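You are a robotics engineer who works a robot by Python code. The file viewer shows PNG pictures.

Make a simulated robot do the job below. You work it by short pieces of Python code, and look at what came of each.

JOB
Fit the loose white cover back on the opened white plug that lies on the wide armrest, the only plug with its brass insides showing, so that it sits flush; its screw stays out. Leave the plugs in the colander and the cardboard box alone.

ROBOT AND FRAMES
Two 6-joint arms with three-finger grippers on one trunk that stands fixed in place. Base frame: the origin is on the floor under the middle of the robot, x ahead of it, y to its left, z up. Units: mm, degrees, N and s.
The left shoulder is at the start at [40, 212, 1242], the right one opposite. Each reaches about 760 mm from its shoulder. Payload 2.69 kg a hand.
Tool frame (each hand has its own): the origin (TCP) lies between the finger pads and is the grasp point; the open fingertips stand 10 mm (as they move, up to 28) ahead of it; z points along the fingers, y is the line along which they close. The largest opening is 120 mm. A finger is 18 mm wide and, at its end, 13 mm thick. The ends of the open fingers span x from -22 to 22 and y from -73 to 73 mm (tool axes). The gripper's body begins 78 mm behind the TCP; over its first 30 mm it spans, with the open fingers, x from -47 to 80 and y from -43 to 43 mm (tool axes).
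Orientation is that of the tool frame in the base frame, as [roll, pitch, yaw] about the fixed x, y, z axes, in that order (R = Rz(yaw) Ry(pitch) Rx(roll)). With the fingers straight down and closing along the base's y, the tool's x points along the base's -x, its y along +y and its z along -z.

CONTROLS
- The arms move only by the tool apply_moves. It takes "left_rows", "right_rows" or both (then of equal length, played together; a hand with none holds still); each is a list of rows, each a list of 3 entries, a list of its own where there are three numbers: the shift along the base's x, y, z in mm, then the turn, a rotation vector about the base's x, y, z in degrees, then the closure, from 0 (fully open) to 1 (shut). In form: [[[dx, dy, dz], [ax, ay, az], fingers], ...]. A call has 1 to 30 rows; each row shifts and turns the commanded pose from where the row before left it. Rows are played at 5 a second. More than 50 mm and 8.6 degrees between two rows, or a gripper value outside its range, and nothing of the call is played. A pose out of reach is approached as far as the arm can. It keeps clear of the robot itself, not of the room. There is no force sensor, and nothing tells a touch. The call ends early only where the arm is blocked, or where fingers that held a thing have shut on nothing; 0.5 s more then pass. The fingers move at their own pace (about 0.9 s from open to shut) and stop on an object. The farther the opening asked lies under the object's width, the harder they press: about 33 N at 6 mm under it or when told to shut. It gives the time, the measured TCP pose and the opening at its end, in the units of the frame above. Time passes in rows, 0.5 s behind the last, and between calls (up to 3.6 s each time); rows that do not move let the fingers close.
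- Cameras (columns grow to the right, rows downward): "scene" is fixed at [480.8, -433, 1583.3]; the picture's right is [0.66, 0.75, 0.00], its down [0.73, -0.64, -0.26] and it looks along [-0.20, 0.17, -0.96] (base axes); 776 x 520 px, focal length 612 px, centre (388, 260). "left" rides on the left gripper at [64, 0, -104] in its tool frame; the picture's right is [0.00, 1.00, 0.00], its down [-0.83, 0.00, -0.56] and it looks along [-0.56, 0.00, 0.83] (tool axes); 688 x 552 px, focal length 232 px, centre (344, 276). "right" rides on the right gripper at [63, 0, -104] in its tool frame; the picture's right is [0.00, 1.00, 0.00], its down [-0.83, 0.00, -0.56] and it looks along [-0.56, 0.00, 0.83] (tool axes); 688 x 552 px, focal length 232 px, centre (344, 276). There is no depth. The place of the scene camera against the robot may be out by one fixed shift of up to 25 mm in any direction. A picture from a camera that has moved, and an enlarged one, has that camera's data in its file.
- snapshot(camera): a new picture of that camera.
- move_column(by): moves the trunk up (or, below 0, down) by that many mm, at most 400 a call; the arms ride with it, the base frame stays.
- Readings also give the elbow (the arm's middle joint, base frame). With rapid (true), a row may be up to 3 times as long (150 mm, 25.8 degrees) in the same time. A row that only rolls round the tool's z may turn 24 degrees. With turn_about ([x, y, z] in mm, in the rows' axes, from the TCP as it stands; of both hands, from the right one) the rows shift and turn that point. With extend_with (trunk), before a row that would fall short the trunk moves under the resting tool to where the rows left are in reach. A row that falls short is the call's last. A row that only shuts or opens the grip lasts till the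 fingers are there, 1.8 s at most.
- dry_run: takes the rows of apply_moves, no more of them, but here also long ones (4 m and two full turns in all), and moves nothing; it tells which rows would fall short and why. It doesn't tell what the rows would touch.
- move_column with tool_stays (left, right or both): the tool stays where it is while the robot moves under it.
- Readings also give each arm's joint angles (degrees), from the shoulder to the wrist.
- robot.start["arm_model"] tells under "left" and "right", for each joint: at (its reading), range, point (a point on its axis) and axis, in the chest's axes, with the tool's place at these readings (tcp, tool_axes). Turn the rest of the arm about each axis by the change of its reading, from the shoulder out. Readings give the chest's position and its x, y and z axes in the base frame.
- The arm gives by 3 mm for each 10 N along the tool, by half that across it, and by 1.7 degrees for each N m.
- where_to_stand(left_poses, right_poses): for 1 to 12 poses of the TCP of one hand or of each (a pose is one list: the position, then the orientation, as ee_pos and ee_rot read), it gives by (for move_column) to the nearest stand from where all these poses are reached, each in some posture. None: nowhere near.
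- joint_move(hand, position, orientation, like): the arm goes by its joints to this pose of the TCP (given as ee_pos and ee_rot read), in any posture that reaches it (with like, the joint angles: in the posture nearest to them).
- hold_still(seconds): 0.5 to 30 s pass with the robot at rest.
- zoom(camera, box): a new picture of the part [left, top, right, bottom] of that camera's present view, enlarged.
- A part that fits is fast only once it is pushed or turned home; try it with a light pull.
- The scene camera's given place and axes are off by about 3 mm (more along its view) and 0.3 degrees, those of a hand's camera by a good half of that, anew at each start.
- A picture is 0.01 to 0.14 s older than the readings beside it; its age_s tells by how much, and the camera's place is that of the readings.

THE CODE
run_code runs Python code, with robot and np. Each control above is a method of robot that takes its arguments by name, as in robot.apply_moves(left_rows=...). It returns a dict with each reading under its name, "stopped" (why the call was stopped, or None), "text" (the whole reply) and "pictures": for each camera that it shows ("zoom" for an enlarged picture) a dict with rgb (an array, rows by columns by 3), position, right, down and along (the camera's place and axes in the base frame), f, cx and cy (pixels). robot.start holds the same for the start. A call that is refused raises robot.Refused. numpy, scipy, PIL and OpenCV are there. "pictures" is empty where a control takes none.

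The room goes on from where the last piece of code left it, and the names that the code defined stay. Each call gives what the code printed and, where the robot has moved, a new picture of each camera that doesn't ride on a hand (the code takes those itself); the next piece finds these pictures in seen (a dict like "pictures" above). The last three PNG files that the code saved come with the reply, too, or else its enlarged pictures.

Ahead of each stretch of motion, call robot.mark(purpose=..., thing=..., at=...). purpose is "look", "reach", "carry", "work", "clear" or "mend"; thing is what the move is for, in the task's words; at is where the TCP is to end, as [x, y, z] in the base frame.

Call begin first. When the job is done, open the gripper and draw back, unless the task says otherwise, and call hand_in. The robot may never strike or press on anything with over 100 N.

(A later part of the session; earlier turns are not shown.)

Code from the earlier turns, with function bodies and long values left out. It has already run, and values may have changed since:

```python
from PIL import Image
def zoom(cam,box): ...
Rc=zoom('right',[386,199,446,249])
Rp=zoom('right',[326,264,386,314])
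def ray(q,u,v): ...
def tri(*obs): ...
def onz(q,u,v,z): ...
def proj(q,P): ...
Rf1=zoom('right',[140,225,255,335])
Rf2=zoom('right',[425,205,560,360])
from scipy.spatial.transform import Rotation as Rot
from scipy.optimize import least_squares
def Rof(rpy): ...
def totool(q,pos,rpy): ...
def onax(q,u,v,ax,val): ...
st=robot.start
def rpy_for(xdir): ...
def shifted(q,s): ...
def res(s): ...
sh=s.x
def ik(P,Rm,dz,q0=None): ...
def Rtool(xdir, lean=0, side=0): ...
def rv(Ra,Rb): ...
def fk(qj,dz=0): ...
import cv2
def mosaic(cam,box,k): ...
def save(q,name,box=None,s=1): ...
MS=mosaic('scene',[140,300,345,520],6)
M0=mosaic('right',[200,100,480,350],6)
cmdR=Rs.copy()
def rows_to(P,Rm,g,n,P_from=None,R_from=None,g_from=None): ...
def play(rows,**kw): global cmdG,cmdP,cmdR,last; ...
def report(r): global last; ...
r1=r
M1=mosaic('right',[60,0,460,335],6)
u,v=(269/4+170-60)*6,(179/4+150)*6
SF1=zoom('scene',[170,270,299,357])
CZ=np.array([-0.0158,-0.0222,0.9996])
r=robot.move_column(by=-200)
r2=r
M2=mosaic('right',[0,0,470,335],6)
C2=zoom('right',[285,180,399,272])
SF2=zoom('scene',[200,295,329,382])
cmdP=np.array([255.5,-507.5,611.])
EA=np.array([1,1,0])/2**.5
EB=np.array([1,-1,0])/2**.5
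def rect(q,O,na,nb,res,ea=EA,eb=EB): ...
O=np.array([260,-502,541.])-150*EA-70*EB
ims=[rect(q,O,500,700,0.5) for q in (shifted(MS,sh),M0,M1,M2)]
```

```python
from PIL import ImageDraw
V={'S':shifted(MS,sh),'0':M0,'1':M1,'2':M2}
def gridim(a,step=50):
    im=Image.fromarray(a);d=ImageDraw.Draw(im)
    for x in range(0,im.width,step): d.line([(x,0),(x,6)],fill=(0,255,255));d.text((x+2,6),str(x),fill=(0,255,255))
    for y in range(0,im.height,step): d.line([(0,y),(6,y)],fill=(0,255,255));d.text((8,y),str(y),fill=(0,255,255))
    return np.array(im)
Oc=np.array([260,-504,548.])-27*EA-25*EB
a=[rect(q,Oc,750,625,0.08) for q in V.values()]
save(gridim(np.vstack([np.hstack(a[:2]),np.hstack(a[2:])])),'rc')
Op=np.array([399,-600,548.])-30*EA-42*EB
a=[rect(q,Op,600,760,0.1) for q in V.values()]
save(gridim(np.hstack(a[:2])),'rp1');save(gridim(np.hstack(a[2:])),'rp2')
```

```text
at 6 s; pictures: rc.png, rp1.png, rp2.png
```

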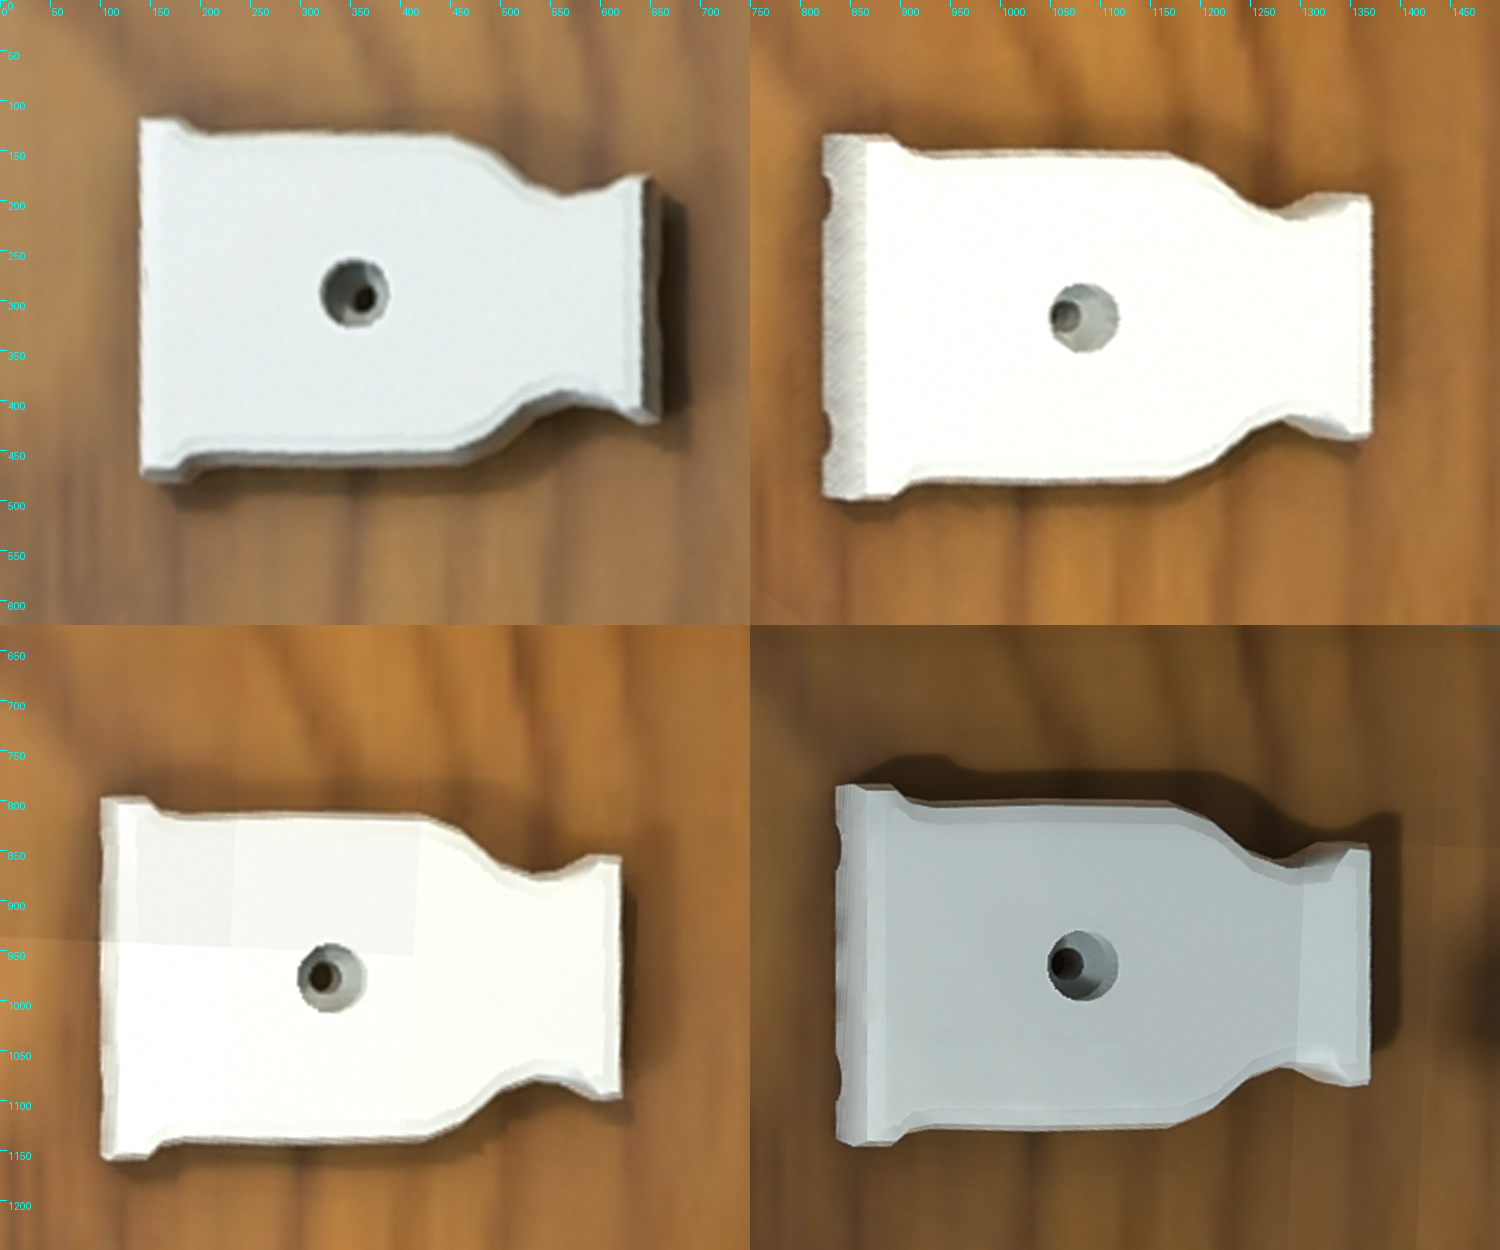

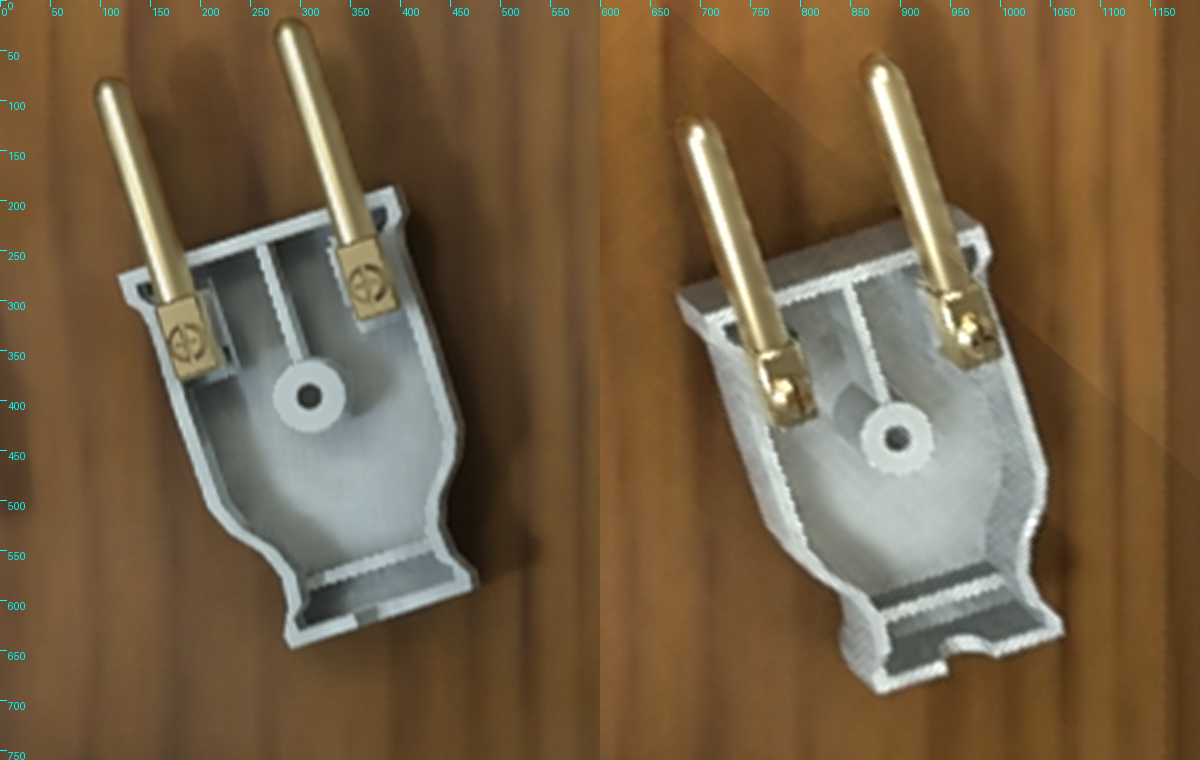

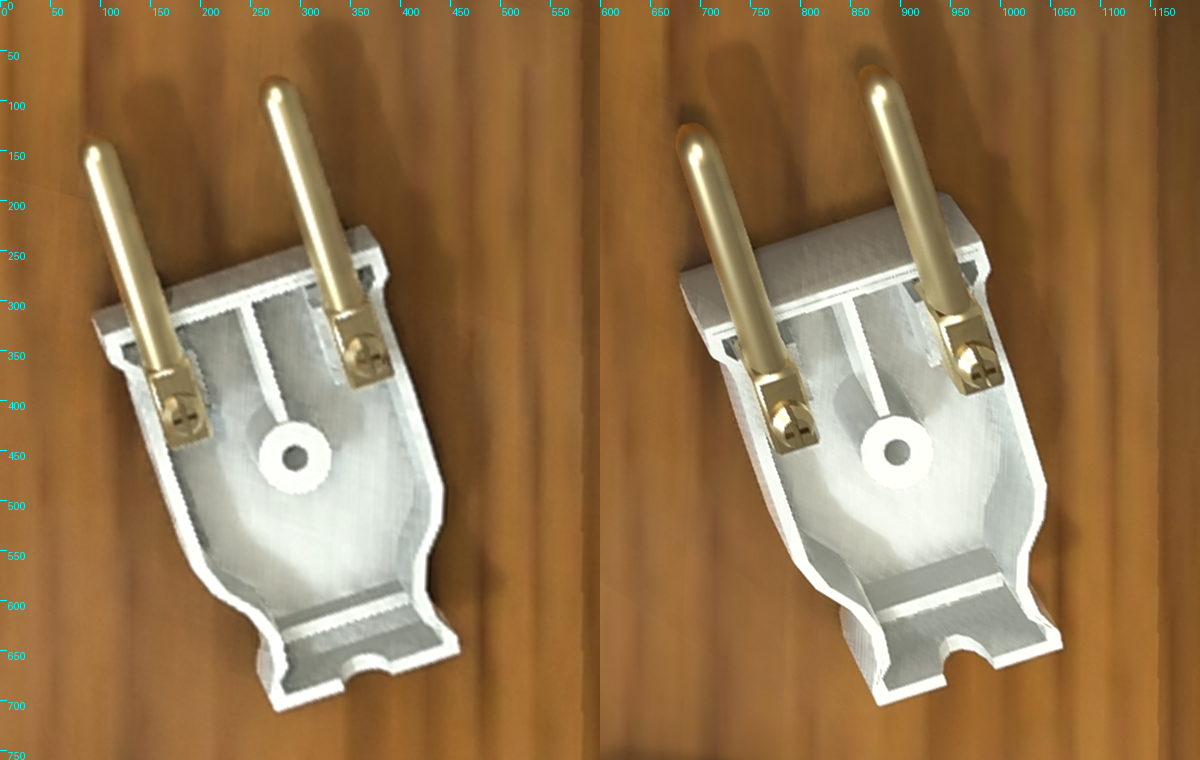

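```python
OBS=[] # (view, name, uv, sigma px)
def addr(view,O,res,pts,sig=1.0):
    for n,(a,b) in pts.items():
        OBS.append((view,n,proj(V[view],O+a*res*EA+b*res*EB),sig*(0.5 if n in('ch','pb') else 1)))
addr('S',Oc,.08,dict(ch=(354.5,292),cwt1=(140,118),cwt2=(140,472),cn1=(642,175),cn2=(642,410)))
addr('0',Oc,.08,dict(ch=(334,317.5),cwb1=(73,135),cwb2=(73,495),cn1=(621,198),cn2=(621,433)))
addr('1',Oc,.08,dict(ch=(332,352.5),cwb1=(101,173),cwb2=(101,531),cn1=(621,234),cn2=(621,472)))
addr('2',Oc,.08,dict(ch=(333,340.5),cwb1=(86,161),cwb2=(86,513),cwt1=(118,163),cwt2=(117,518),cn1=(620,222),cn2=(620,458)))
addr('S',Op,.1,dict(pb=(309.5,396),pw1=(117,276),pw2=(396,185),pn1=(290,649),pn2=(475,586)))
addr('0',Op,.1,dict(pb=(297.5,437.5),pw1=(103,317),pw2=(382,225),pn1=(279,694),pn2=(464,632),pwb1=(76,292),pwb2=(354,205)))
addr('1',Op,.1,dict(pb=(294.5,457.5),pw1=(102,337),pw2=(380,247),pn1=(276,712),pn2=(461,651),pwb1=(91,316),pwb2=(366,225)))
addr('2',Op,.1,dict(pb=(297,452),pw1=(103,333),pw2=(382,241),pn1=(279,706),pn2=(463,646),pwb1=(79,274),pwb2=(350,190)))
def woodprep(im):
    f=im.astype(np.float32)+1
    hsv=cv2.cvtColor(im,cv2.COLOR_RGB2HSV)
    m=((hsv[...,0]>7)&(hsv[...,0]<22)&(hsv[...,1]>95)&(hsv[...,2]>45)).astype(np.uint8)
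    m[:92]=0;m[:,415:]=0
    m=cv2.erode(m,np.ones((13,13),np.uint8))
    g=np.log(f[...,1])
    g=cv2.GaussianBlur(g,(0,0),1.0)-cv2.GaussianBlur(g,(0,0),4)
    return np.clip(g,-.12,.12),m
def woodmatch(ref,im,h=24,sr=18,step=24):
    g0,m0=woodprep(ref);g1,m1=woodprep(im);out=[]
    for y in range(h+sr+72,g0.shape[0]-h-sr,step):
        for x in range(h+sr,g0.shape[1]-h-sr,step):
            if m0[y-h:y+h,x-h:x+h].mean()<.97: continue
            c=cv2.matchTemplate(g1[y-h-sr:y+h+sr,x-h-sr:x+h+sr],g0[y-h:y+h,x-h:x+h],cv2.TM_CCOEFF_NORMED)
            j,i=np.unravel_index(c.argmax(),c.shape)
            if c.max()<.8 or min(i,j)<2 or max(i,j)>2*sr-2: continue
            if m1[y+j-sr-h:y+j-sr+h,x+i-sr-h:x+i-sr+h].mean()<.97: continue
            yy,xx=np.mgrid[-2:3,-1:2];A=np.c_[np.ones(15),xx.ravel(),yy.ravel(),xx.ravel()**2/2,(xx*yy).ravel(),yy.ravel()**2/2]
            k=np.linalg.lstsq(A,c[j-2:j+3,i-1:i+2].ravel(),rcond=None)[0];Hh=np.array([[k[3],k[4]],[k[4],k[5]]])
            d=-np.linalg.solve(Hh,k[1:3])
            if np.abs(d).max()>1.5: continue
            out.append((x,y,x+i-sr+d[0],y+j-sr+d[1],c.max()))
    return np.array(out)
WM={}
for k,im in zip(V,ims):
    if k=='1': continue
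    w=woodmatch(ims[2],im);print(k,len(w),w[:,4].mean())
    WM[k]=(proj(V['1'],O+w[:,0:1]*.5*EA+w[:,1:2]*.5*EB),proj(V[k],O+w[:,2:3]*.5*EA+w[:,3:4]*.5*EB))
def camR(q):
    U,_,Vt=np.linalg.svd(np.c_[q['right'],q['down'],q['along']]);return U@Vt
def moved(q,d):
    Rq=camR(q);R2=Rq@Rot.from_rotvec(np.radians(d[3:6])).as_matrix()
    r=dict(q);r['position']=q['position']+Rq@d[:3];r['right'],r['down'],r['along']=R2.T;return r
def onplane(q,uv,pl):
    d=q['along']+np.outer((uv[:,0]-q['cx'])/q['f'],q['right'])+np.outer((uv[:,1]-q['cy'])/q['f'],q['down'])
    n=np.array([-pl[1]/100,-pl[2]/100,1]);t=(n@(np.array([260,-502,pl[0]])-q['position']))/(d@n)
    return q['position']+d*t[:,None]
def BA(show=True):
    global CAM,PT,PL,MOUNT
    ks=list(V);names=sorted({o[1] for o in OBS})
    X0=np.array([tri(*[(V[o[0]],*o[2]) for o in OBS if o[1]==n])[0] for n in names])
    def unpack(x):
        mount=x[:6];pl=x[6:9];dd=x[9:9+6*len(ks)].reshape(-1,6);X=x[9+6*len(ks):].reshape(-1,3)
        return mount,pl,dd,dict(zip(names,X)),{k:moved(V[k],d if k=='S' else d+mount) for k,d in zip(ks,dd)}
    def f(x):
        mount,pl,dd,X,C=unpack(x);out=[mount/[2.5,2.5,3.5,.25,.25,.25],pl[1:]/2]
        for k,d in zip(ks,dd): out.append(d/([10,10,15,.3,.3,.3] if k=='S' else [.6,.6,.6,.15,.15,.15]))
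        for v,n,uv,sg in OBS: out.append((proj(C[v],X[n])-uv)/sg)
        for k,(u1,u2) in WM.items():
            e=onplane(C['1'],u1,pl)-onplane(C[k],u2,pl);out+= [e@EA/.08,e@EB/.35]
        return np.concatenate(out)
    s=least_squares(f,np.r_[np.zeros(6),541,0,0,np.zeros(6*len(ks)),X0.ravel()],loss='soft_l1',x_scale='jac')
    MOUNT,PL,dd,PT,CAM=unpack(s.x)
    sd=np.sqrt(np.diag(np.linalg.inv(s.jac.T@s.jac)))
    print('rms',np.sqrt(np.mean(s.fun**2)),'mount',MOUNT,sd[:6],'plane',PL,sd[6:9])
    for k,d in zip(ks,dd): print(k,d,CAM[k]['position'])
    if show:
        for n in names: print(n,PT[n],[ (o[0],np.round(np.linalg.norm(proj(CAM[o[0]],PT[n])-o[2]),1).item()) for o in OBS if o[1]==n])
BA()
```

```text
S 133 0.9776701752404521
0 131 0.9795395354278215
2 59 0.9590237706394519
rms 1.019600710722727 mount [ 3.21  1.56  2.48  0.2  -0.02 -0.01] [1.42 2.35 3.47 0.16 0.16 0.18] plane [541.02  -0.07   0.27] [4.21 0.27 0.27]
S [ 0.53 -0.   -7.1   0.02  0.01 -0.09] [ 480.55 -450.1  1585.13]
0 [-0.06 -0.09  0.79  0.05 -0.04 -0.06] [ 116.33 -627.21  914.05]
1 [ 0.5   0.01 -0.38 -0.06  0.05  0.02] [ 206.66 -547.67  912.5 ]
2 [-0.23  0.16 -0.1   0.08 -0.02  0.03] [ 206.07 -547.42  713.86]
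ch [ 260.43 -502.73  548.05] [('S', 0.3), ('0', 0.1), ('1', 0.2), ('2', 0.2)]
cn1 [ 270.09 -479.72  547.43] [('S', 0.6), ('0', 0.3), ('1', 0.3), ('2', 0.6)]
cn2 [ 283.42 -493.03  547.37] [('S', 0.3), ('0', 0.8), ('1', 0.7), ('2', 0.3)]
cwb1 [ 237.79 -504.82  541.23] [('0', 0.1), ('1', 0.2), ('2', 0.1)]
cwb2 [ 258.4  -525.39  541.06] [('0', 0.1), ('1', 0.1), ('2', 0.1)]
cwt1 [ 238.36 -504.92  548.47] [('S', 0.2), ('2', 0.1)]
cwt2 [ 258.32 -524.85  548.01] [('S', 1.1), ('2', 0.4)]
pb [ 399.57 -598.9   547.4 ] [('S', 0.1), ('0', 0.1), ('1', 0.4), ('2', 0.1)]
pn1 [ 416.29 -618.15  547.29] [('S', 0.6), ('0', 0.1), ('1', 0.6), ('2', 0.5)]
pn2 [ 424.88 -600.84  547.37] [('S', 0.9), ('0', 0.1), ('1', 0.4), ('2', 0.3)]
pw1 [ 377.35 -604.07  547.69] [('S', 0.1), ('0', 0.1), ('1', 0.2), ('2', 0.1)]
pw2 [ 390.66 -578.01  547.42] [('S', 1.1), ('0', 0.2), ('1', 0.4), ('2', 0.3)]
pwb1 [ 378.46 -603.95  540.71] [('0', 0.6), ('1', 2.1), ('2', 0.5)]
pwb2 [ 391.36 -577.82  541.35] [('0', 0.8), ('1', 1.0), ('2', 0.4)]
at 6 s; pictures: none, as the robot has not moved
```

```python
for q,r in ((M0,st),(M1,r1),(M2,r2)):
    t=totool(q,r['right_ee_pos'],r['right_ee_rot']);print(t['position'],np.degrees(np.arctan2(-t['along'][0],t['along'][2])),np.degrees(t['right'][[0,2]]))
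c34,s34=np.cos(np.radians(34)),np.sin(np.radians(34))
def toolcam(q,mount=None):
    r=dict(q);r['position']=np.array([63.2,-1.5,-104.5]);r['right']=np.array([0,1.,0]);r['down']=np.array([-c34,0,-s34]);r['along']=np.array([-s34,0,c34])
    return moved(r,MOUNT if mount is None else mount)
T2=toolcam(C2);print(T2['position'])
def greenmask(im):
    f=im.astype(float);return (f[...,1]-f[...,0])/(f[...,1]+f[...,0]+1)
def edge(q,v,u0,u1):
    g=greenmask(q['rgb'][v:v+1])[0];st_=1 if u1>u0 else -1
    us=np.arange(u0,u1,st_);val=g[us];i=np.argmax(val>0.0)
    return us[i-1]+st_*(0-val[i-1])/(val[i]-val[i-1])+.5,v+.5
def ratio(T,uv):
    o,d=ray(T,*uv);return d[1]/d[2],d[0]/d[2]
np.set_printoptions(precision=4)
for v in (305,340,380,420,440): print('thumb',np.array(ratio(T2,edge(C2,v,160,20))))
for v in (170,210,260,300,330,425,460,500,540): print('fing',np.array(ratio(T2,edge(C2,v,480,660))))
Ta=toolcam(Rf1);Tb=toolcam(Rf2)
for v in (100,140,180,210): print('thumb0',np.array(ratio(Ta,(np.interp(v,[82,225],[470,513]),v))))
for v in (60,100,150,220,260,290): print('fing0',np.array(ratio(Tb,edge(Rf2,v,140,400))))
for n,uv in dict(th_top=(170/2,570/2),th_bot=(208/2,915/2),A_top=(1165/2,309/2),A_bot=(1128/2,686/2),B_top=(1118/2,815/2)).items(): print(n,np.array(ratio(T2,uv)))
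T1=toolcam(M1)
for n,uv in dict(th_top=(322,258),th_bot=(352,500),A_top=(1025,76),A_bot=(997,341),B_top=(990,430),B_bot=(968,652)).items(): print(n,np.array(ratio(T1,np.array(uv)/1.4+[1200,1180])))
np.set_printoptions(precision=2)
```

```text
[  62.88   -1.04 -105.56] 33.736435797882265 [ 0.26 -0.1 ]
[  63.96   -2.26 -104.4 ] 33.82928174210892 [0.23 0.  ]
[  62.63   -1.64 -104.09] 33.88787406406902 [ 0.39 -0.17]
[  60.52    1.71 -103.32]
thumb [-0.2015 -0.4203]
thumb [-0.2016 -0.4493]
thumb [-0.2018 -0.4835]
thumb [-0.202  -0.5189]
thumb [-0.2021 -0.5371]
fing [ 0.1562 -0.3163]
fing [ 0.1562 -0.3459]
fing [ 0.1559 -0.3844]
fing [ 0.156  -0.4163]
fing [ 0.1558 -0.4409]
fing [ 0.1555 -0.5234]
fing [ 0.1554 -0.5556]
fing [ 0.1554 -0.5936]
fing [ 0.1551 -0.6331]
thumb0 [-0.5736 -0.4915]
thumb0 [-0.5743 -0.5343]
thumb0 [-0.575 -0.579]
thumb0 [-0.5756 -0.6139]
fing0 [ 0.5214 -0.3776]
fing0 [ 0.5213 -0.4316]
fing0 [ 0.5205 -0.5036]
fing0 [ 0.5202 -0.614 ]
fing0 [ 0.5198 -0.6828]
fing0 [ 0.5198 -0.7374]
th_top [-0.206  -0.4038]
th_bot [-0.2067 -0.5528]
A_top [ 0.1624 -0.3047]
A_bot [ 0.1613 -0.4514]
B_top [ 0.162  -0.5072]
th_top [-0.2083 -0.4032]
th_bot [-0.2071 -0.5525]
A_top [ 0.1636 -0.3046]
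A_bot [ 0.1615 -0.4519]
B_top [ 0.162  -0.5069]
B_bot [ 0.1608 -0.6588]
at 6 s; pictures: none, as the robot has not moved
```

```python
TC=toolcam(M2);CT_R=camR(TC);CT_P=np.array([60.7,2.9,-100.3])
def toolpose(c):
    Rt=camR(c)@CT_R.T;return c['position']-Rt@CT_P,Rt
def eul(R): return Rot.from_matrix(R).as_euler('xyz',degrees=True)
Pt,Rt=toolpose(CAM['2']);print(Pt,eul(Rt))
cw=(PT['cwb1']+PT['cwb2'])/2;cn=(PT['cn1']+PT['cn2'])/2;ax=(cn-cw);ax[2]=0;ax/=np.linalg.norm(ax)
hd=np.degrees(np.arctan2(-ax[1],-ax[0]))%360;print('cover heading',hd)
Rg=Rtool(hd-3.3,1.7);tipg=cw+18*ax;tipg[2]=PL[0]+1.5
Pg=tipg-27.8*Rg[:,2];print(Pg,Pg-Pt,rv(Rt,Rg))
d=Pg-Pt+[0,0,4]
robot.mark(purpose='reach',thing='loose white cover',at=[float(x) for x in cmdP+Pg-Pt])
r3=play(rows_to(cmdP+d,Rg@Rt.T@cmdR,0.68,6))
M3=mosaic('right',[0,0,470,335],6)
save(M3,'M3',s=0.5)
C3=zoom('right',[282,198,396,290]);save(C3,'C3',s=2)
SF3=zoom('scene',[200,295,329,382]);save(SF3,'SF3',s=1.5)
```

```text
[ 256.25 -506.96  615.89] [-179.56    2.11 -137.85]
cover heading 225.0740005587307
[ 260.19 -502.91  570.31] [  3.94   4.05 -45.59] [ 0.06  0.6  -0.36]
stopped None t 7.8 
pos [259.4, -501.0, 571.3] rot [-179.7, 1.8, -138.6] gap 40.0 
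cmd [ 259.44 -503.45  569.41] [ 179.56    1.59 -138.38] 0.68 
q [-8.7, 52.4, 0.0, 83.3, 53.2, -76.6, -46.8] [-169.0, 328.0] [-17.9, -21.8, 1047.0] [-0.0158, -0.0214, 0.9996]
at 8 s; pictures: scene, M3.png, C3.png, SF3.png
```

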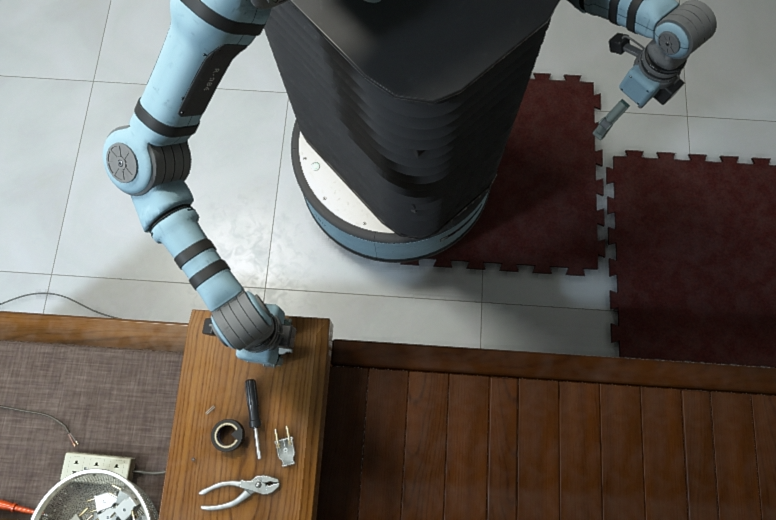

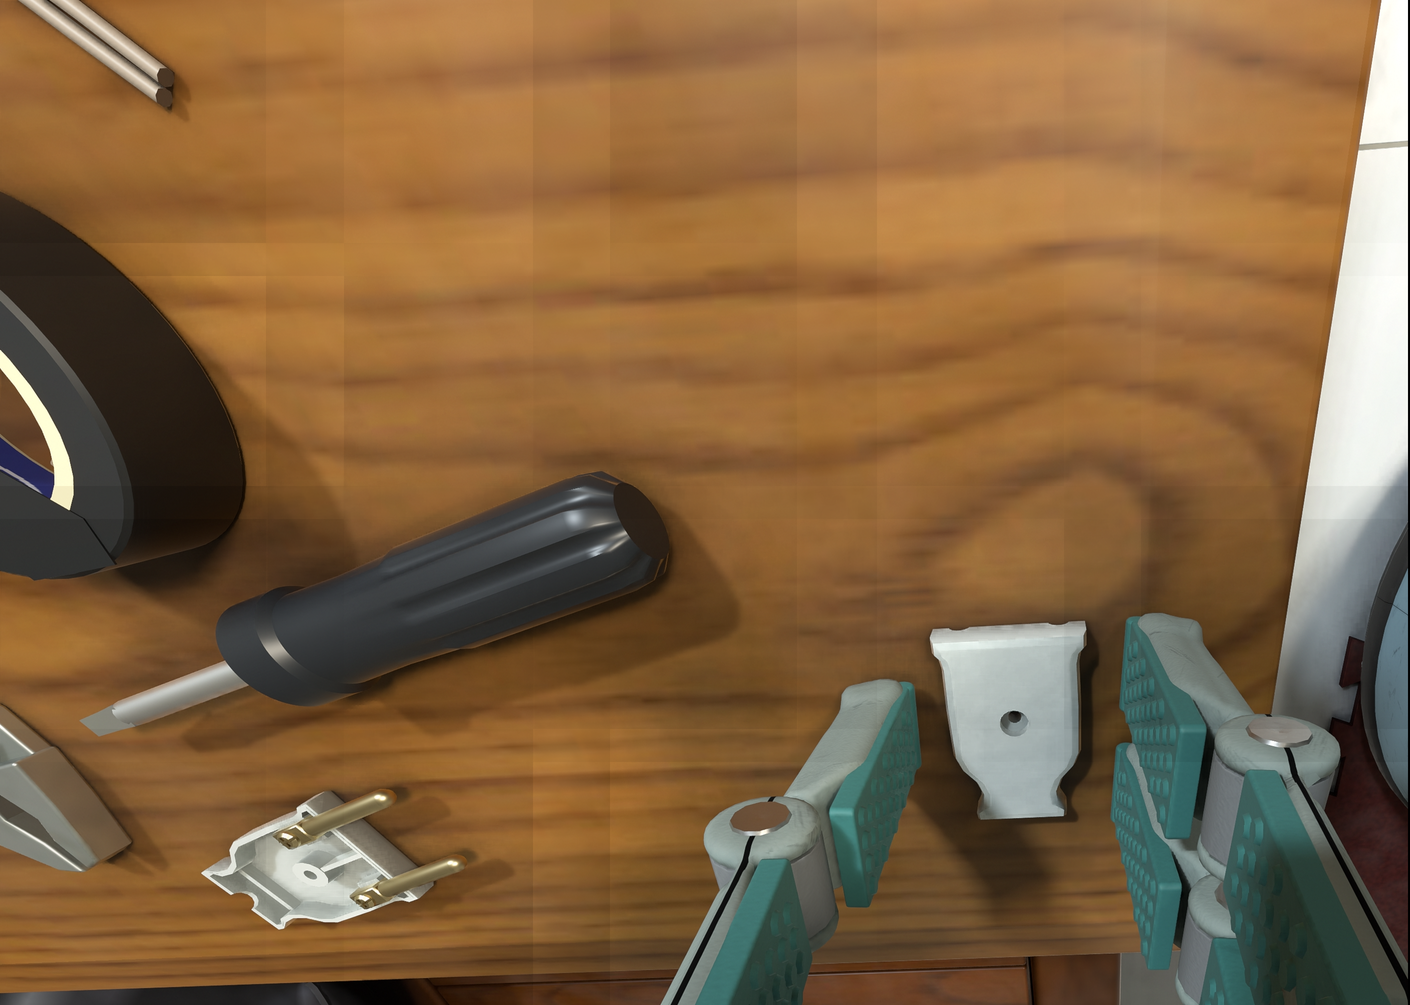

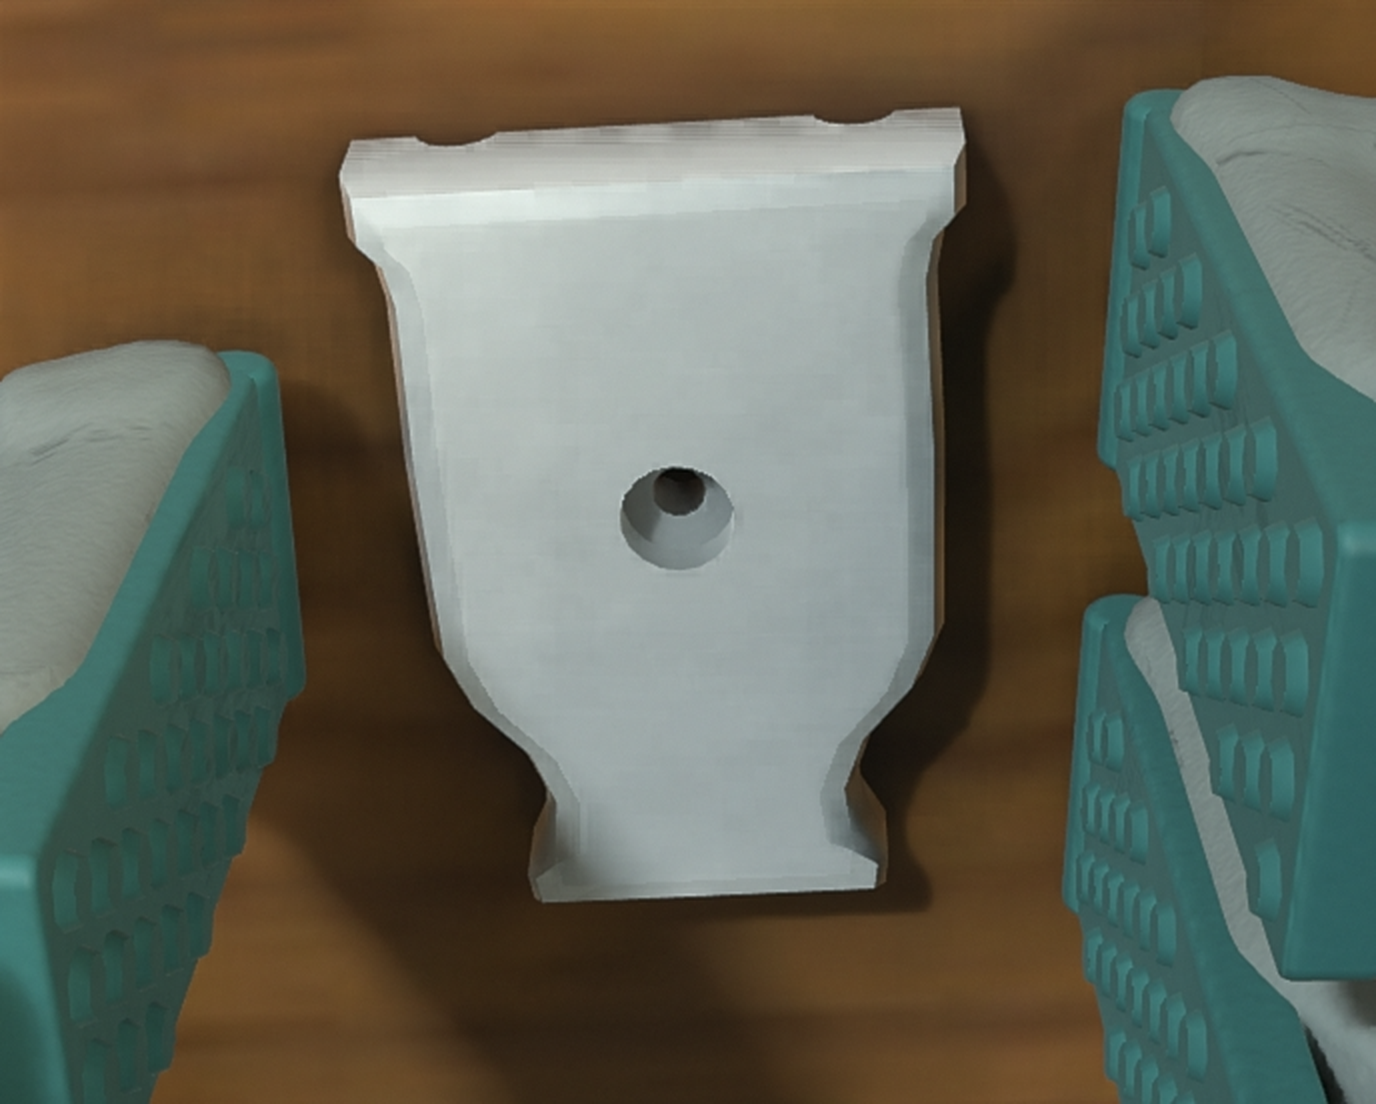

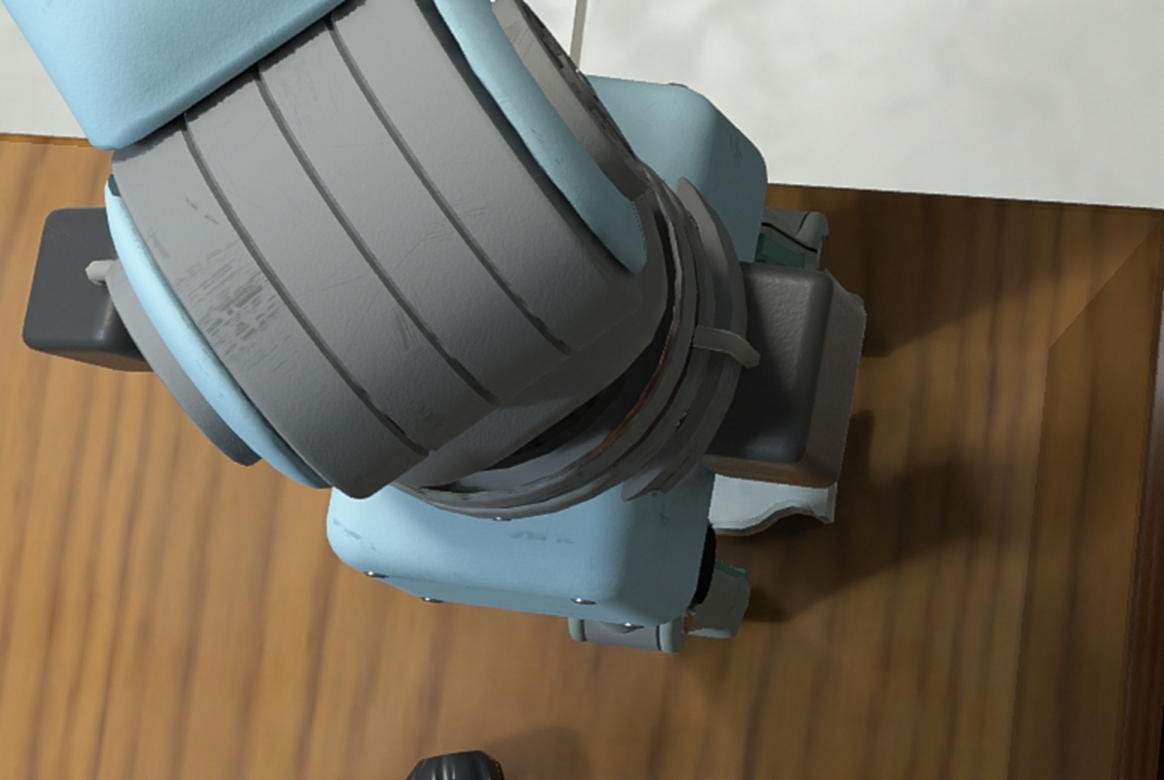

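```python
V['3']=M3
def addz(view,Z,s,pts,sig=1.0):
    for n,(u,v) in pts.items():
        q=V[view];OBS.append((view,n,np.array([(u/s-Z['cx'])/Z['f']*q['f']+q['cx'],(v/s-Z['cy'])/Z['f']*q['f']+q['cy']]),sig))
addz('3',C3,2,dict(cwb1=(960,108),cwb2=(351,141),cn1=(876,887),cn2=(541,902),ch=(677.5,517.5)))
def addwood(k):
    w=woodmatch(ims[2],rect(V[k],O,500,700,0.5));print(k,len(w),w[:,4].mean())
    WM[k]=(proj(V['1'],O+w[:,0:1]*.5*EA+w[:,1:2]*.5*EB),proj(V[k],O+w[:,2:3]*.5*EA+w[:,3:4]*.5*EB))
addwood('3')
save(gridim(rect(M3,Op,600,760,0.1)),'rp3')
T3=toolcam(C3)
np.set_printoptions(precision=4)
for v in (200,260,330): print('thumb',np.array(ratio(T3,edge(C3,v,170,20))))
for v in (70,130,220,320,380,440): print('fing',np.array(ratio(T3,edge(C3,v,510,660))))
for n,uv in dict(th_top=(258/2,352/2),th_bot=(296/2,696/2),A_top=(1143/2,91/2),A_bot=(1109/2,467/2),B_top=(1101/2,596/2),B_bot=(1072/2,910/2)).items(): print(n,np.array(ratio(T3,uv)))
np.set_printoptions(precision=2)
```

```text
3 48 0.9589366453389326
thumb [-0.1794 -0.4228]
thumb [-0.1797 -0.4731]
thumb [-0.1801 -0.5352]
fing [ 0.1349 -0.3222]
fing [ 0.1346 -0.3673]
fing [ 0.1344 -0.4393]
fing [ 0.134  -0.5261]
fing [ 0.1337 -0.5821]
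fing [ 0.1335 -0.6412]
th_top [-0.1862 -0.403 ]
th_bot [-0.1853 -0.5514]
A_top [ 0.1415 -0.304 ]
A_bot [ 0.1398 -0.4501]
B_top [ 0.1407 -0.5059]
B_bot [ 0.1388 -0.656 ]
at 8 s; pictures: rp3.png
```

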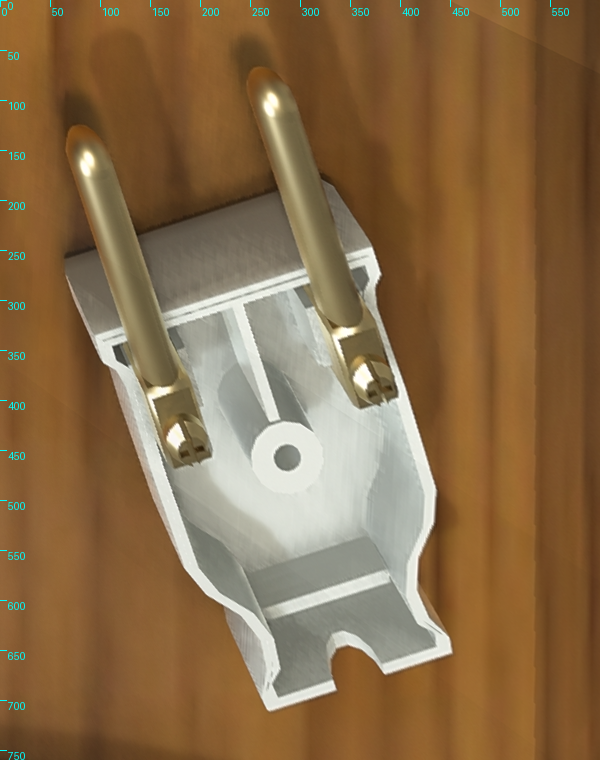

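```python
addr('3',Op,.1,dict(pb=(287,457),pw1=(96,337),pw2=(373,247),pn1=(269,711),pn2=(453,652)))
BA()
Pt,Rt=toolpose(CAM['3']);print(Pt,eul(Rt))
cw=(PT['cwb1']+PT['cwb2'])/2;cn=(PT['cn1']+PT['cn2'])/2;ax=(cn-cw);ax[2]=0;ax/=np.linalg.norm(ax)
hd=np.degrees(np.arctan2(-ax[1],-ax[0]))%360;print('cover heading',hd)
Rg=Rtool(hd-3.3,1.7);tipg=cw+18*ax;tipg[2]=PL[0]+1.5
Pg=tipg-27.8*Rg[:,2];print(Pg,Pg-Pt,rv(Rt,Rg), 'tip now',Pt+27.8*Rt[:,2],'goal',tipg)
for n in ('ch','cwb1','cwb2','cn1','cn2'): print(n,Rt.T@(PT[n]-Pt))
```

```text
rms 0.9645962283695525 mount [ 3.24  1.61  2.42  0.2  -0.04 -0.02] [1.36 2.34 3.44 0.15 0.16 0.18] plane [541.13  -0.09   0.21] [4.07 0.25 0.24]
S [ 0.78 -0.13 -6.83  0.01 -0.02 -0.08] [ 480.56 -449.79 1584.89]
0 [-0.06 -0.08  0.76  0.06 -0.05 -0.06] [ 116.32 -627.19  914.15]
1 [ 0.48 -0.03 -0.37 -0.04  0.05  0.02] [ 206.64 -547.69  912.55]
2 [-0.28  0.07 -0.18  0.1  -0.02  0.04] [ 206.   -547.52  713.96]
3 [ 0.05  0.13  0.08 -0.05  0.01 -0.01] [ 210.65 -541.54  672.26]
ch [ 260.31 -502.94  548.11] [('S', 0.3), ('0', 0.1), ('1', 0.1), ('2', 0.3), ('3', 0.4)]
cn1 [ 270.05 -480.01  547.43] [('S', 1.0), ('0', 0.7), ('1', 0.6), ('2', 0.2), ('3', 1.7)]
cn2 [ 283.25 -493.14  547.35] [('S', 0.3), ('0', 0.4), ('1', 1.1), ('2', 1.1), ('3', 1.4)]
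cwb1 [ 237.63 -505.05  541.53] [('0', 0.3), ('1', 0.3), ('2', 0.2), ('3', 0.4)]
cwb2 [ 258.24 -525.64  541.42] [('0', 0.2), ('1', 0.1), ('2', 0.4), ('3', 0.3)]
cwt1 [ 238.25 -505.14  548.58] [('S', 0.2), ('2', 0.1)]
cwt2 [ 258.2  -525.06  548.13] [('S', 1.1), ('2', 0.4)]
pb [ 399.41 -599.12  547.52] [('S', 0.1), ('0', 0.1), ('1', 0.4), ('2', 0.1), ('3', 0.0)]
pn1 [ 416.15 -618.33  547.43] [('S', 0.7), ('0', 0.1), ('1', 0.7), ('2', 0.3), ('3', 0.3)]
pn2 [ 424.65 -601.08  547.57] [('S', 1.1), ('0', 0.1), ('1', 0.4), ('2', 0.4), ('3', 0.4)]
pw1 [ 377.3  -604.18  547.68] [('S', 0.6), ('0', 0.3), ('1', 0.4), ('2', 1.4), ('3', 1.6)]
pw2 [ 390.45 -578.24  547.63] [('S', 1.2), ('0', 0.3), ('1', 0.4), ('2', 0.3), ('3', 0.3)]
pwb1 [ 378.3  -604.16  540.85] [('0', 0.6), ('1', 2.1), ('2', 0.5)]
pwb2 [ 391.21 -578.04  541.47] [('0', 0.8), ('1', 1.0), ('2', 0.4)]
[ 260.25 -501.92  573.66] [-179.69    1.55 -138.27]
cover heading 225.05739563810596
[ 260.04 -503.15  570.42] [-0.21 -1.23 -3.23] [0.33 0.1  0.03] tip now [ 260.91 -501.53  545.87] goal [ 260.65 -502.6   542.63]
ch [ 1.33 -0.67 25.52]
cwb1 [19.83 12.89 31.53]
cwb2 [ 18.15 -16.19  31.84]
cn1 [-21.18   9.97  26.76]
cn2 [-22.28  -8.61  26.97]
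at 8 s; pictures: none, as the robot has not moved
```

```python
rows=rows_to(cmdP+[-0.2,-1.1,-3.0],Rg@Rt.T@cmdR,0.68,2)+[[[0,0,0],[0,0,0],g] for g in (0.73,0.79,0.86)]
r4=play(rows)
M4=mosaic('right',[0,0,470,335],6)
C4=zoom('right',[282,198,396,290]);save(C4,'C4',s=2)
SF4=zoom('scene',[230,315,310,375]);save(SF4,'SF4')
save(gridim(rect(M4,Op,600,760,0.1)),'rp4')
```

```text
stopped None t 9.7 
pos [259.8, -501.4, 569.1] rot [179.8, 1.7, -138.4] gap 27.6 
cmd [ 259.24 -504.55  566.41] [ 179.24    1.74 -138.36] 0.86 
q [-7.8, 51.8, 0.0, 81.5, 53.2, -76.9, -48.4] [-169.0, 328.0] [-17.4, -21.1, 1047.1] [-0.0164, -0.0204, 0.9997]
at 10 s; pictures: scene, C4.png, SF4.png, rp4.png
```

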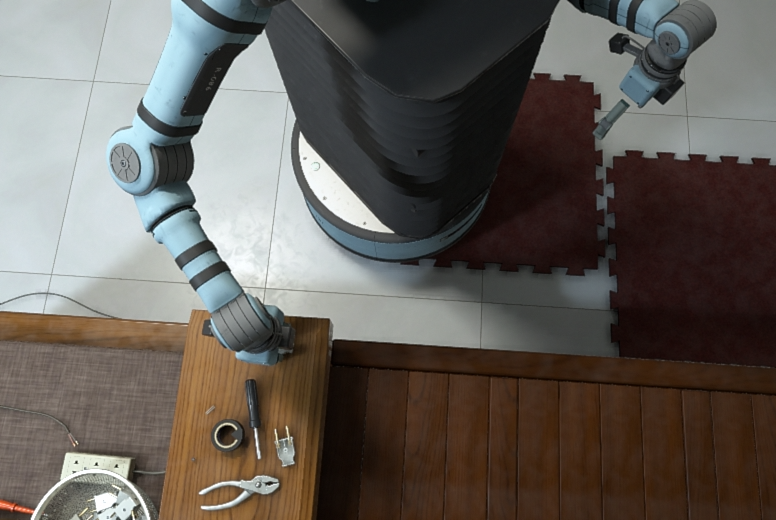

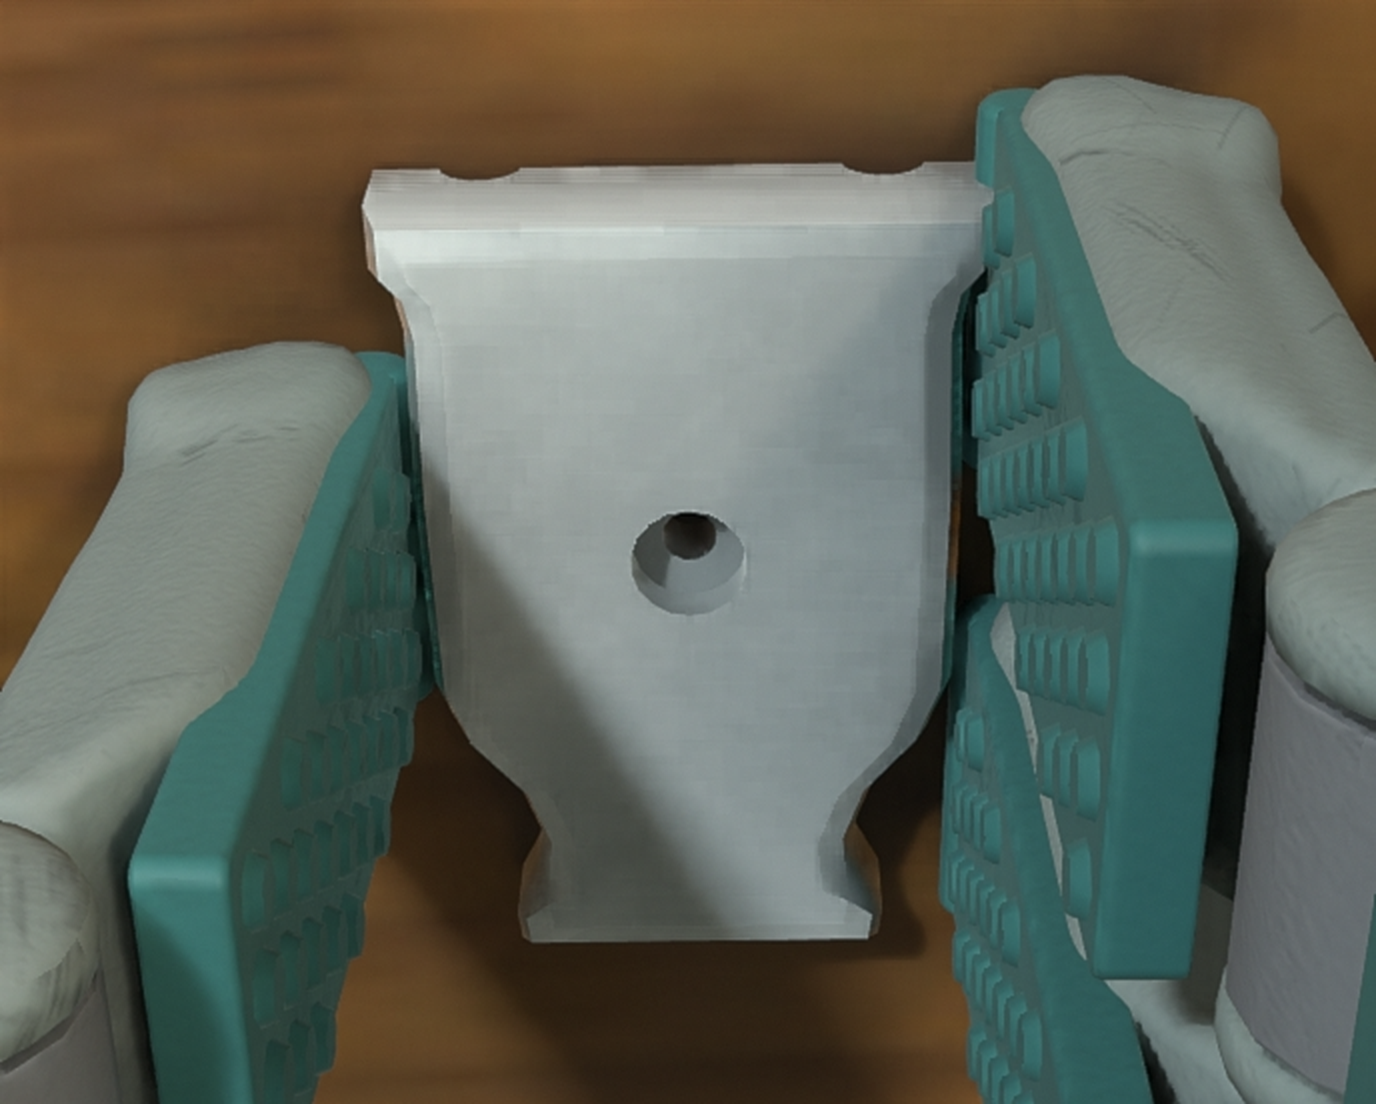

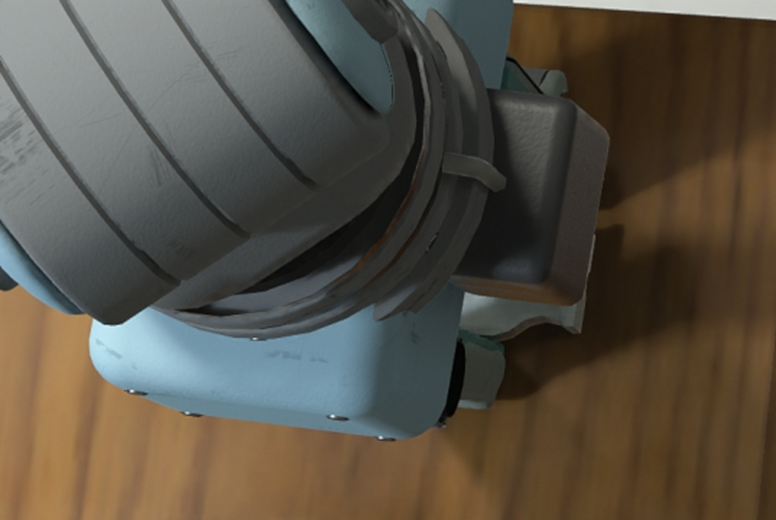

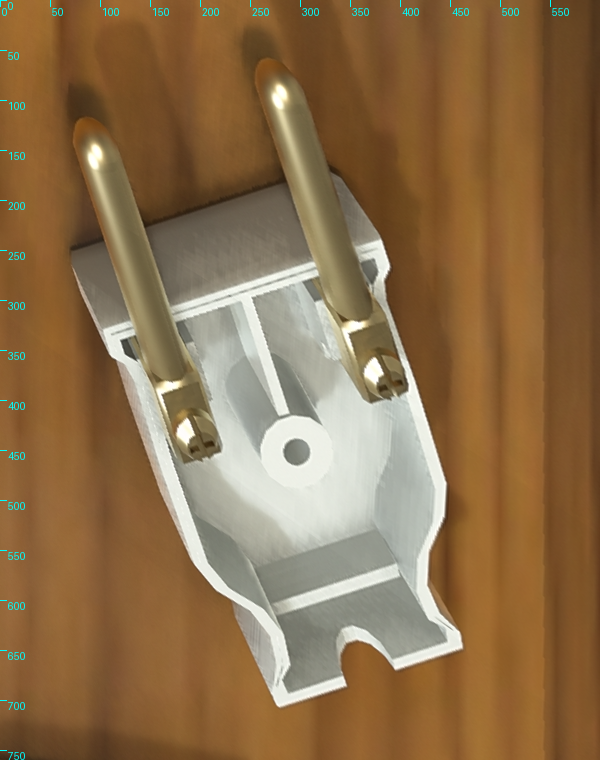

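```python
V['4']=M4;addwood('4')
addr('4',Op,.1,dict(pb=(296.5,451.5),pw1=(105,331),pw2=(383,240),pn1=(279,707),pn2=(463,647)))
BA(False)
def withpose(Z,c):
    r=dict(Z)
    for k in('position','right','down','along'): r[k]=c[k]
    return r
C3w=withpose(C3,CAM['3']);C4w=withpose(C4,CAM['4'])
zb=(PT['cwb1'][2]+PT['cwb2'][2])/2
cw=(PT['cwb1']+PT['cwb2'])/2;cn=(PT['cn1']+PT['cn2'])/2;ax=(cn-cw);ax[2]=0;ax/=np.linalg.norm(ax)
Rc0=np.c_[ax,np.cross([0,0,1],ax),[0,0,1]]  # part frame: origin wide-end centre on parting plane, x to narrow end, z up
c3=dict(cwb1=(960,108,zb),cwb2=(351,141,zb),n1=(415,137,zb),n2=(497,132,zb),n3=(813,115,zb),n4=(893,110,zb),v2=(340,177,zb+3.6),t2=(352,198,547.4),ch=(677.5,517.5,PT['ch'][2]),cn1=(876,887,547.4),cn2=(541,902,547.4))
CM={n:Rc0.T@(onz(C3w,u/2,v/2,z)-cw) for n,(u,v,z) in c3.items()}
for n in CM: print(n,CM[n])
def pnp(q,model,pts,s,P0_,R0_,prior=None):
    def f(x):
        Rm=Rot.from_rotvec(np.radians(x[3:])).as_matrix()
        out=[proj(q,P0_+R0_@(x[:3]+Rm@model[n]))-np.array(uv)/s for n,uv in pts.items()]
        if prior is not None: out.append(x/np.array(prior))
        return np.concatenate(out)
    r=least_squares(f,np.zeros(6));sd=np.sqrt(np.diag(np.linalg.inv(r.jac.T@r.jac)))*.5
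    print('pnp',r.x,'sd',sd,'rms',np.sqrt(np.mean(r.fun**2)).round(2))
    return P0_+R0_@r.x[:3],R0_@Rot.from_rotvec(np.radians(r.x[3:])).as_matrix()
c4=dict(cwb2=(372,171),n1=(439,169),n2=(521,167),n3=(840,163),n4=(924,161),v2=(362,206),t2=(374,229),ch=(689,563),cn2=(532,942),cn1=(868,938))
Pc4,Rc4=pnp(C4w,CM,c4,2,cw,Rc0)
Pc4,Rc4=pnp(C4w,CM,c4,2,cw,Rc0,[99,99,.3,.6,.6,99])
Pt4,Rt4=toolpose(CAM['4']);print(Pt4,eul(Rt4),Pt4+27.8*Rt4[:,2])
```

```text
4 52 0.9688171125375308
rms 0.921141213958996 mount [ 3.18  1.59  2.    0.19 -0.01  0.01] [1.35 2.28 3.29 0.14 0.16 0.18] plane [541.68  -0.11   0.24] [3.86 0.25 0.25]
S [ 0.41 -0.12 -6.62  0.03 -0.02 -0.09] [ 480.29 -450.03 1584.69]
0 [-0.05 -0.09  0.81  0.08 -0.06 -0.08] [ 116.09 -627.24  914.44]
1 [ 0.67 -0.05 -0.36 -0.03  0.05  0.  ] [ 206.35 -547.76  912.85]
2 [-0.03  0.1  -0.28  0.11 -0.03  0.02] [ 205.65 -547.57  714.38]
3 [ 0.32  0.17 -0.04 -0.05  0.   -0.03] [ 210.29 -541.58  672.71]
4 [-1.21 -0.05  0.18 -0.03  0.03  0.1 ] [ 210.36 -543.35  670.33]
cwb1 [ 0.04 14.59  0.  ]
cwb2 [ -0.   -14.56   0.  ]
n1 [ -0.02 -11.47   0.  ]
n2 [-0.04 -7.52  0.  ]
n3 [-0.02  7.6   0.  ]
n4 [-0.04 11.41  0.  ]
v2 [  0.45 -14.7    3.6 ]
t2 [  0.84 -13.97   5.38]
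ch [17.47  0.02  6.63]
cn1 [40.97  9.13  5.38]
cn2 [40.96 -9.22  5.38]
pnp [-0.02  1.41  0.04  0.37 -0.17 -2.32] sd [0.07 0.02 0.19 0.29 0.19 0.08] rms 0.41
pnp [-0.02  1.41  0.04  0.19 -0.16 -2.36] sd [0.05 0.02 0.11 0.21 0.13 0.07] rms 0.38
[ 259.1  -502.85  571.65] [ 179.69    1.51 -138.14] [ 259.55 -502.25  543.86]
at 10 s; pictures: none, as the robot has not moved
```

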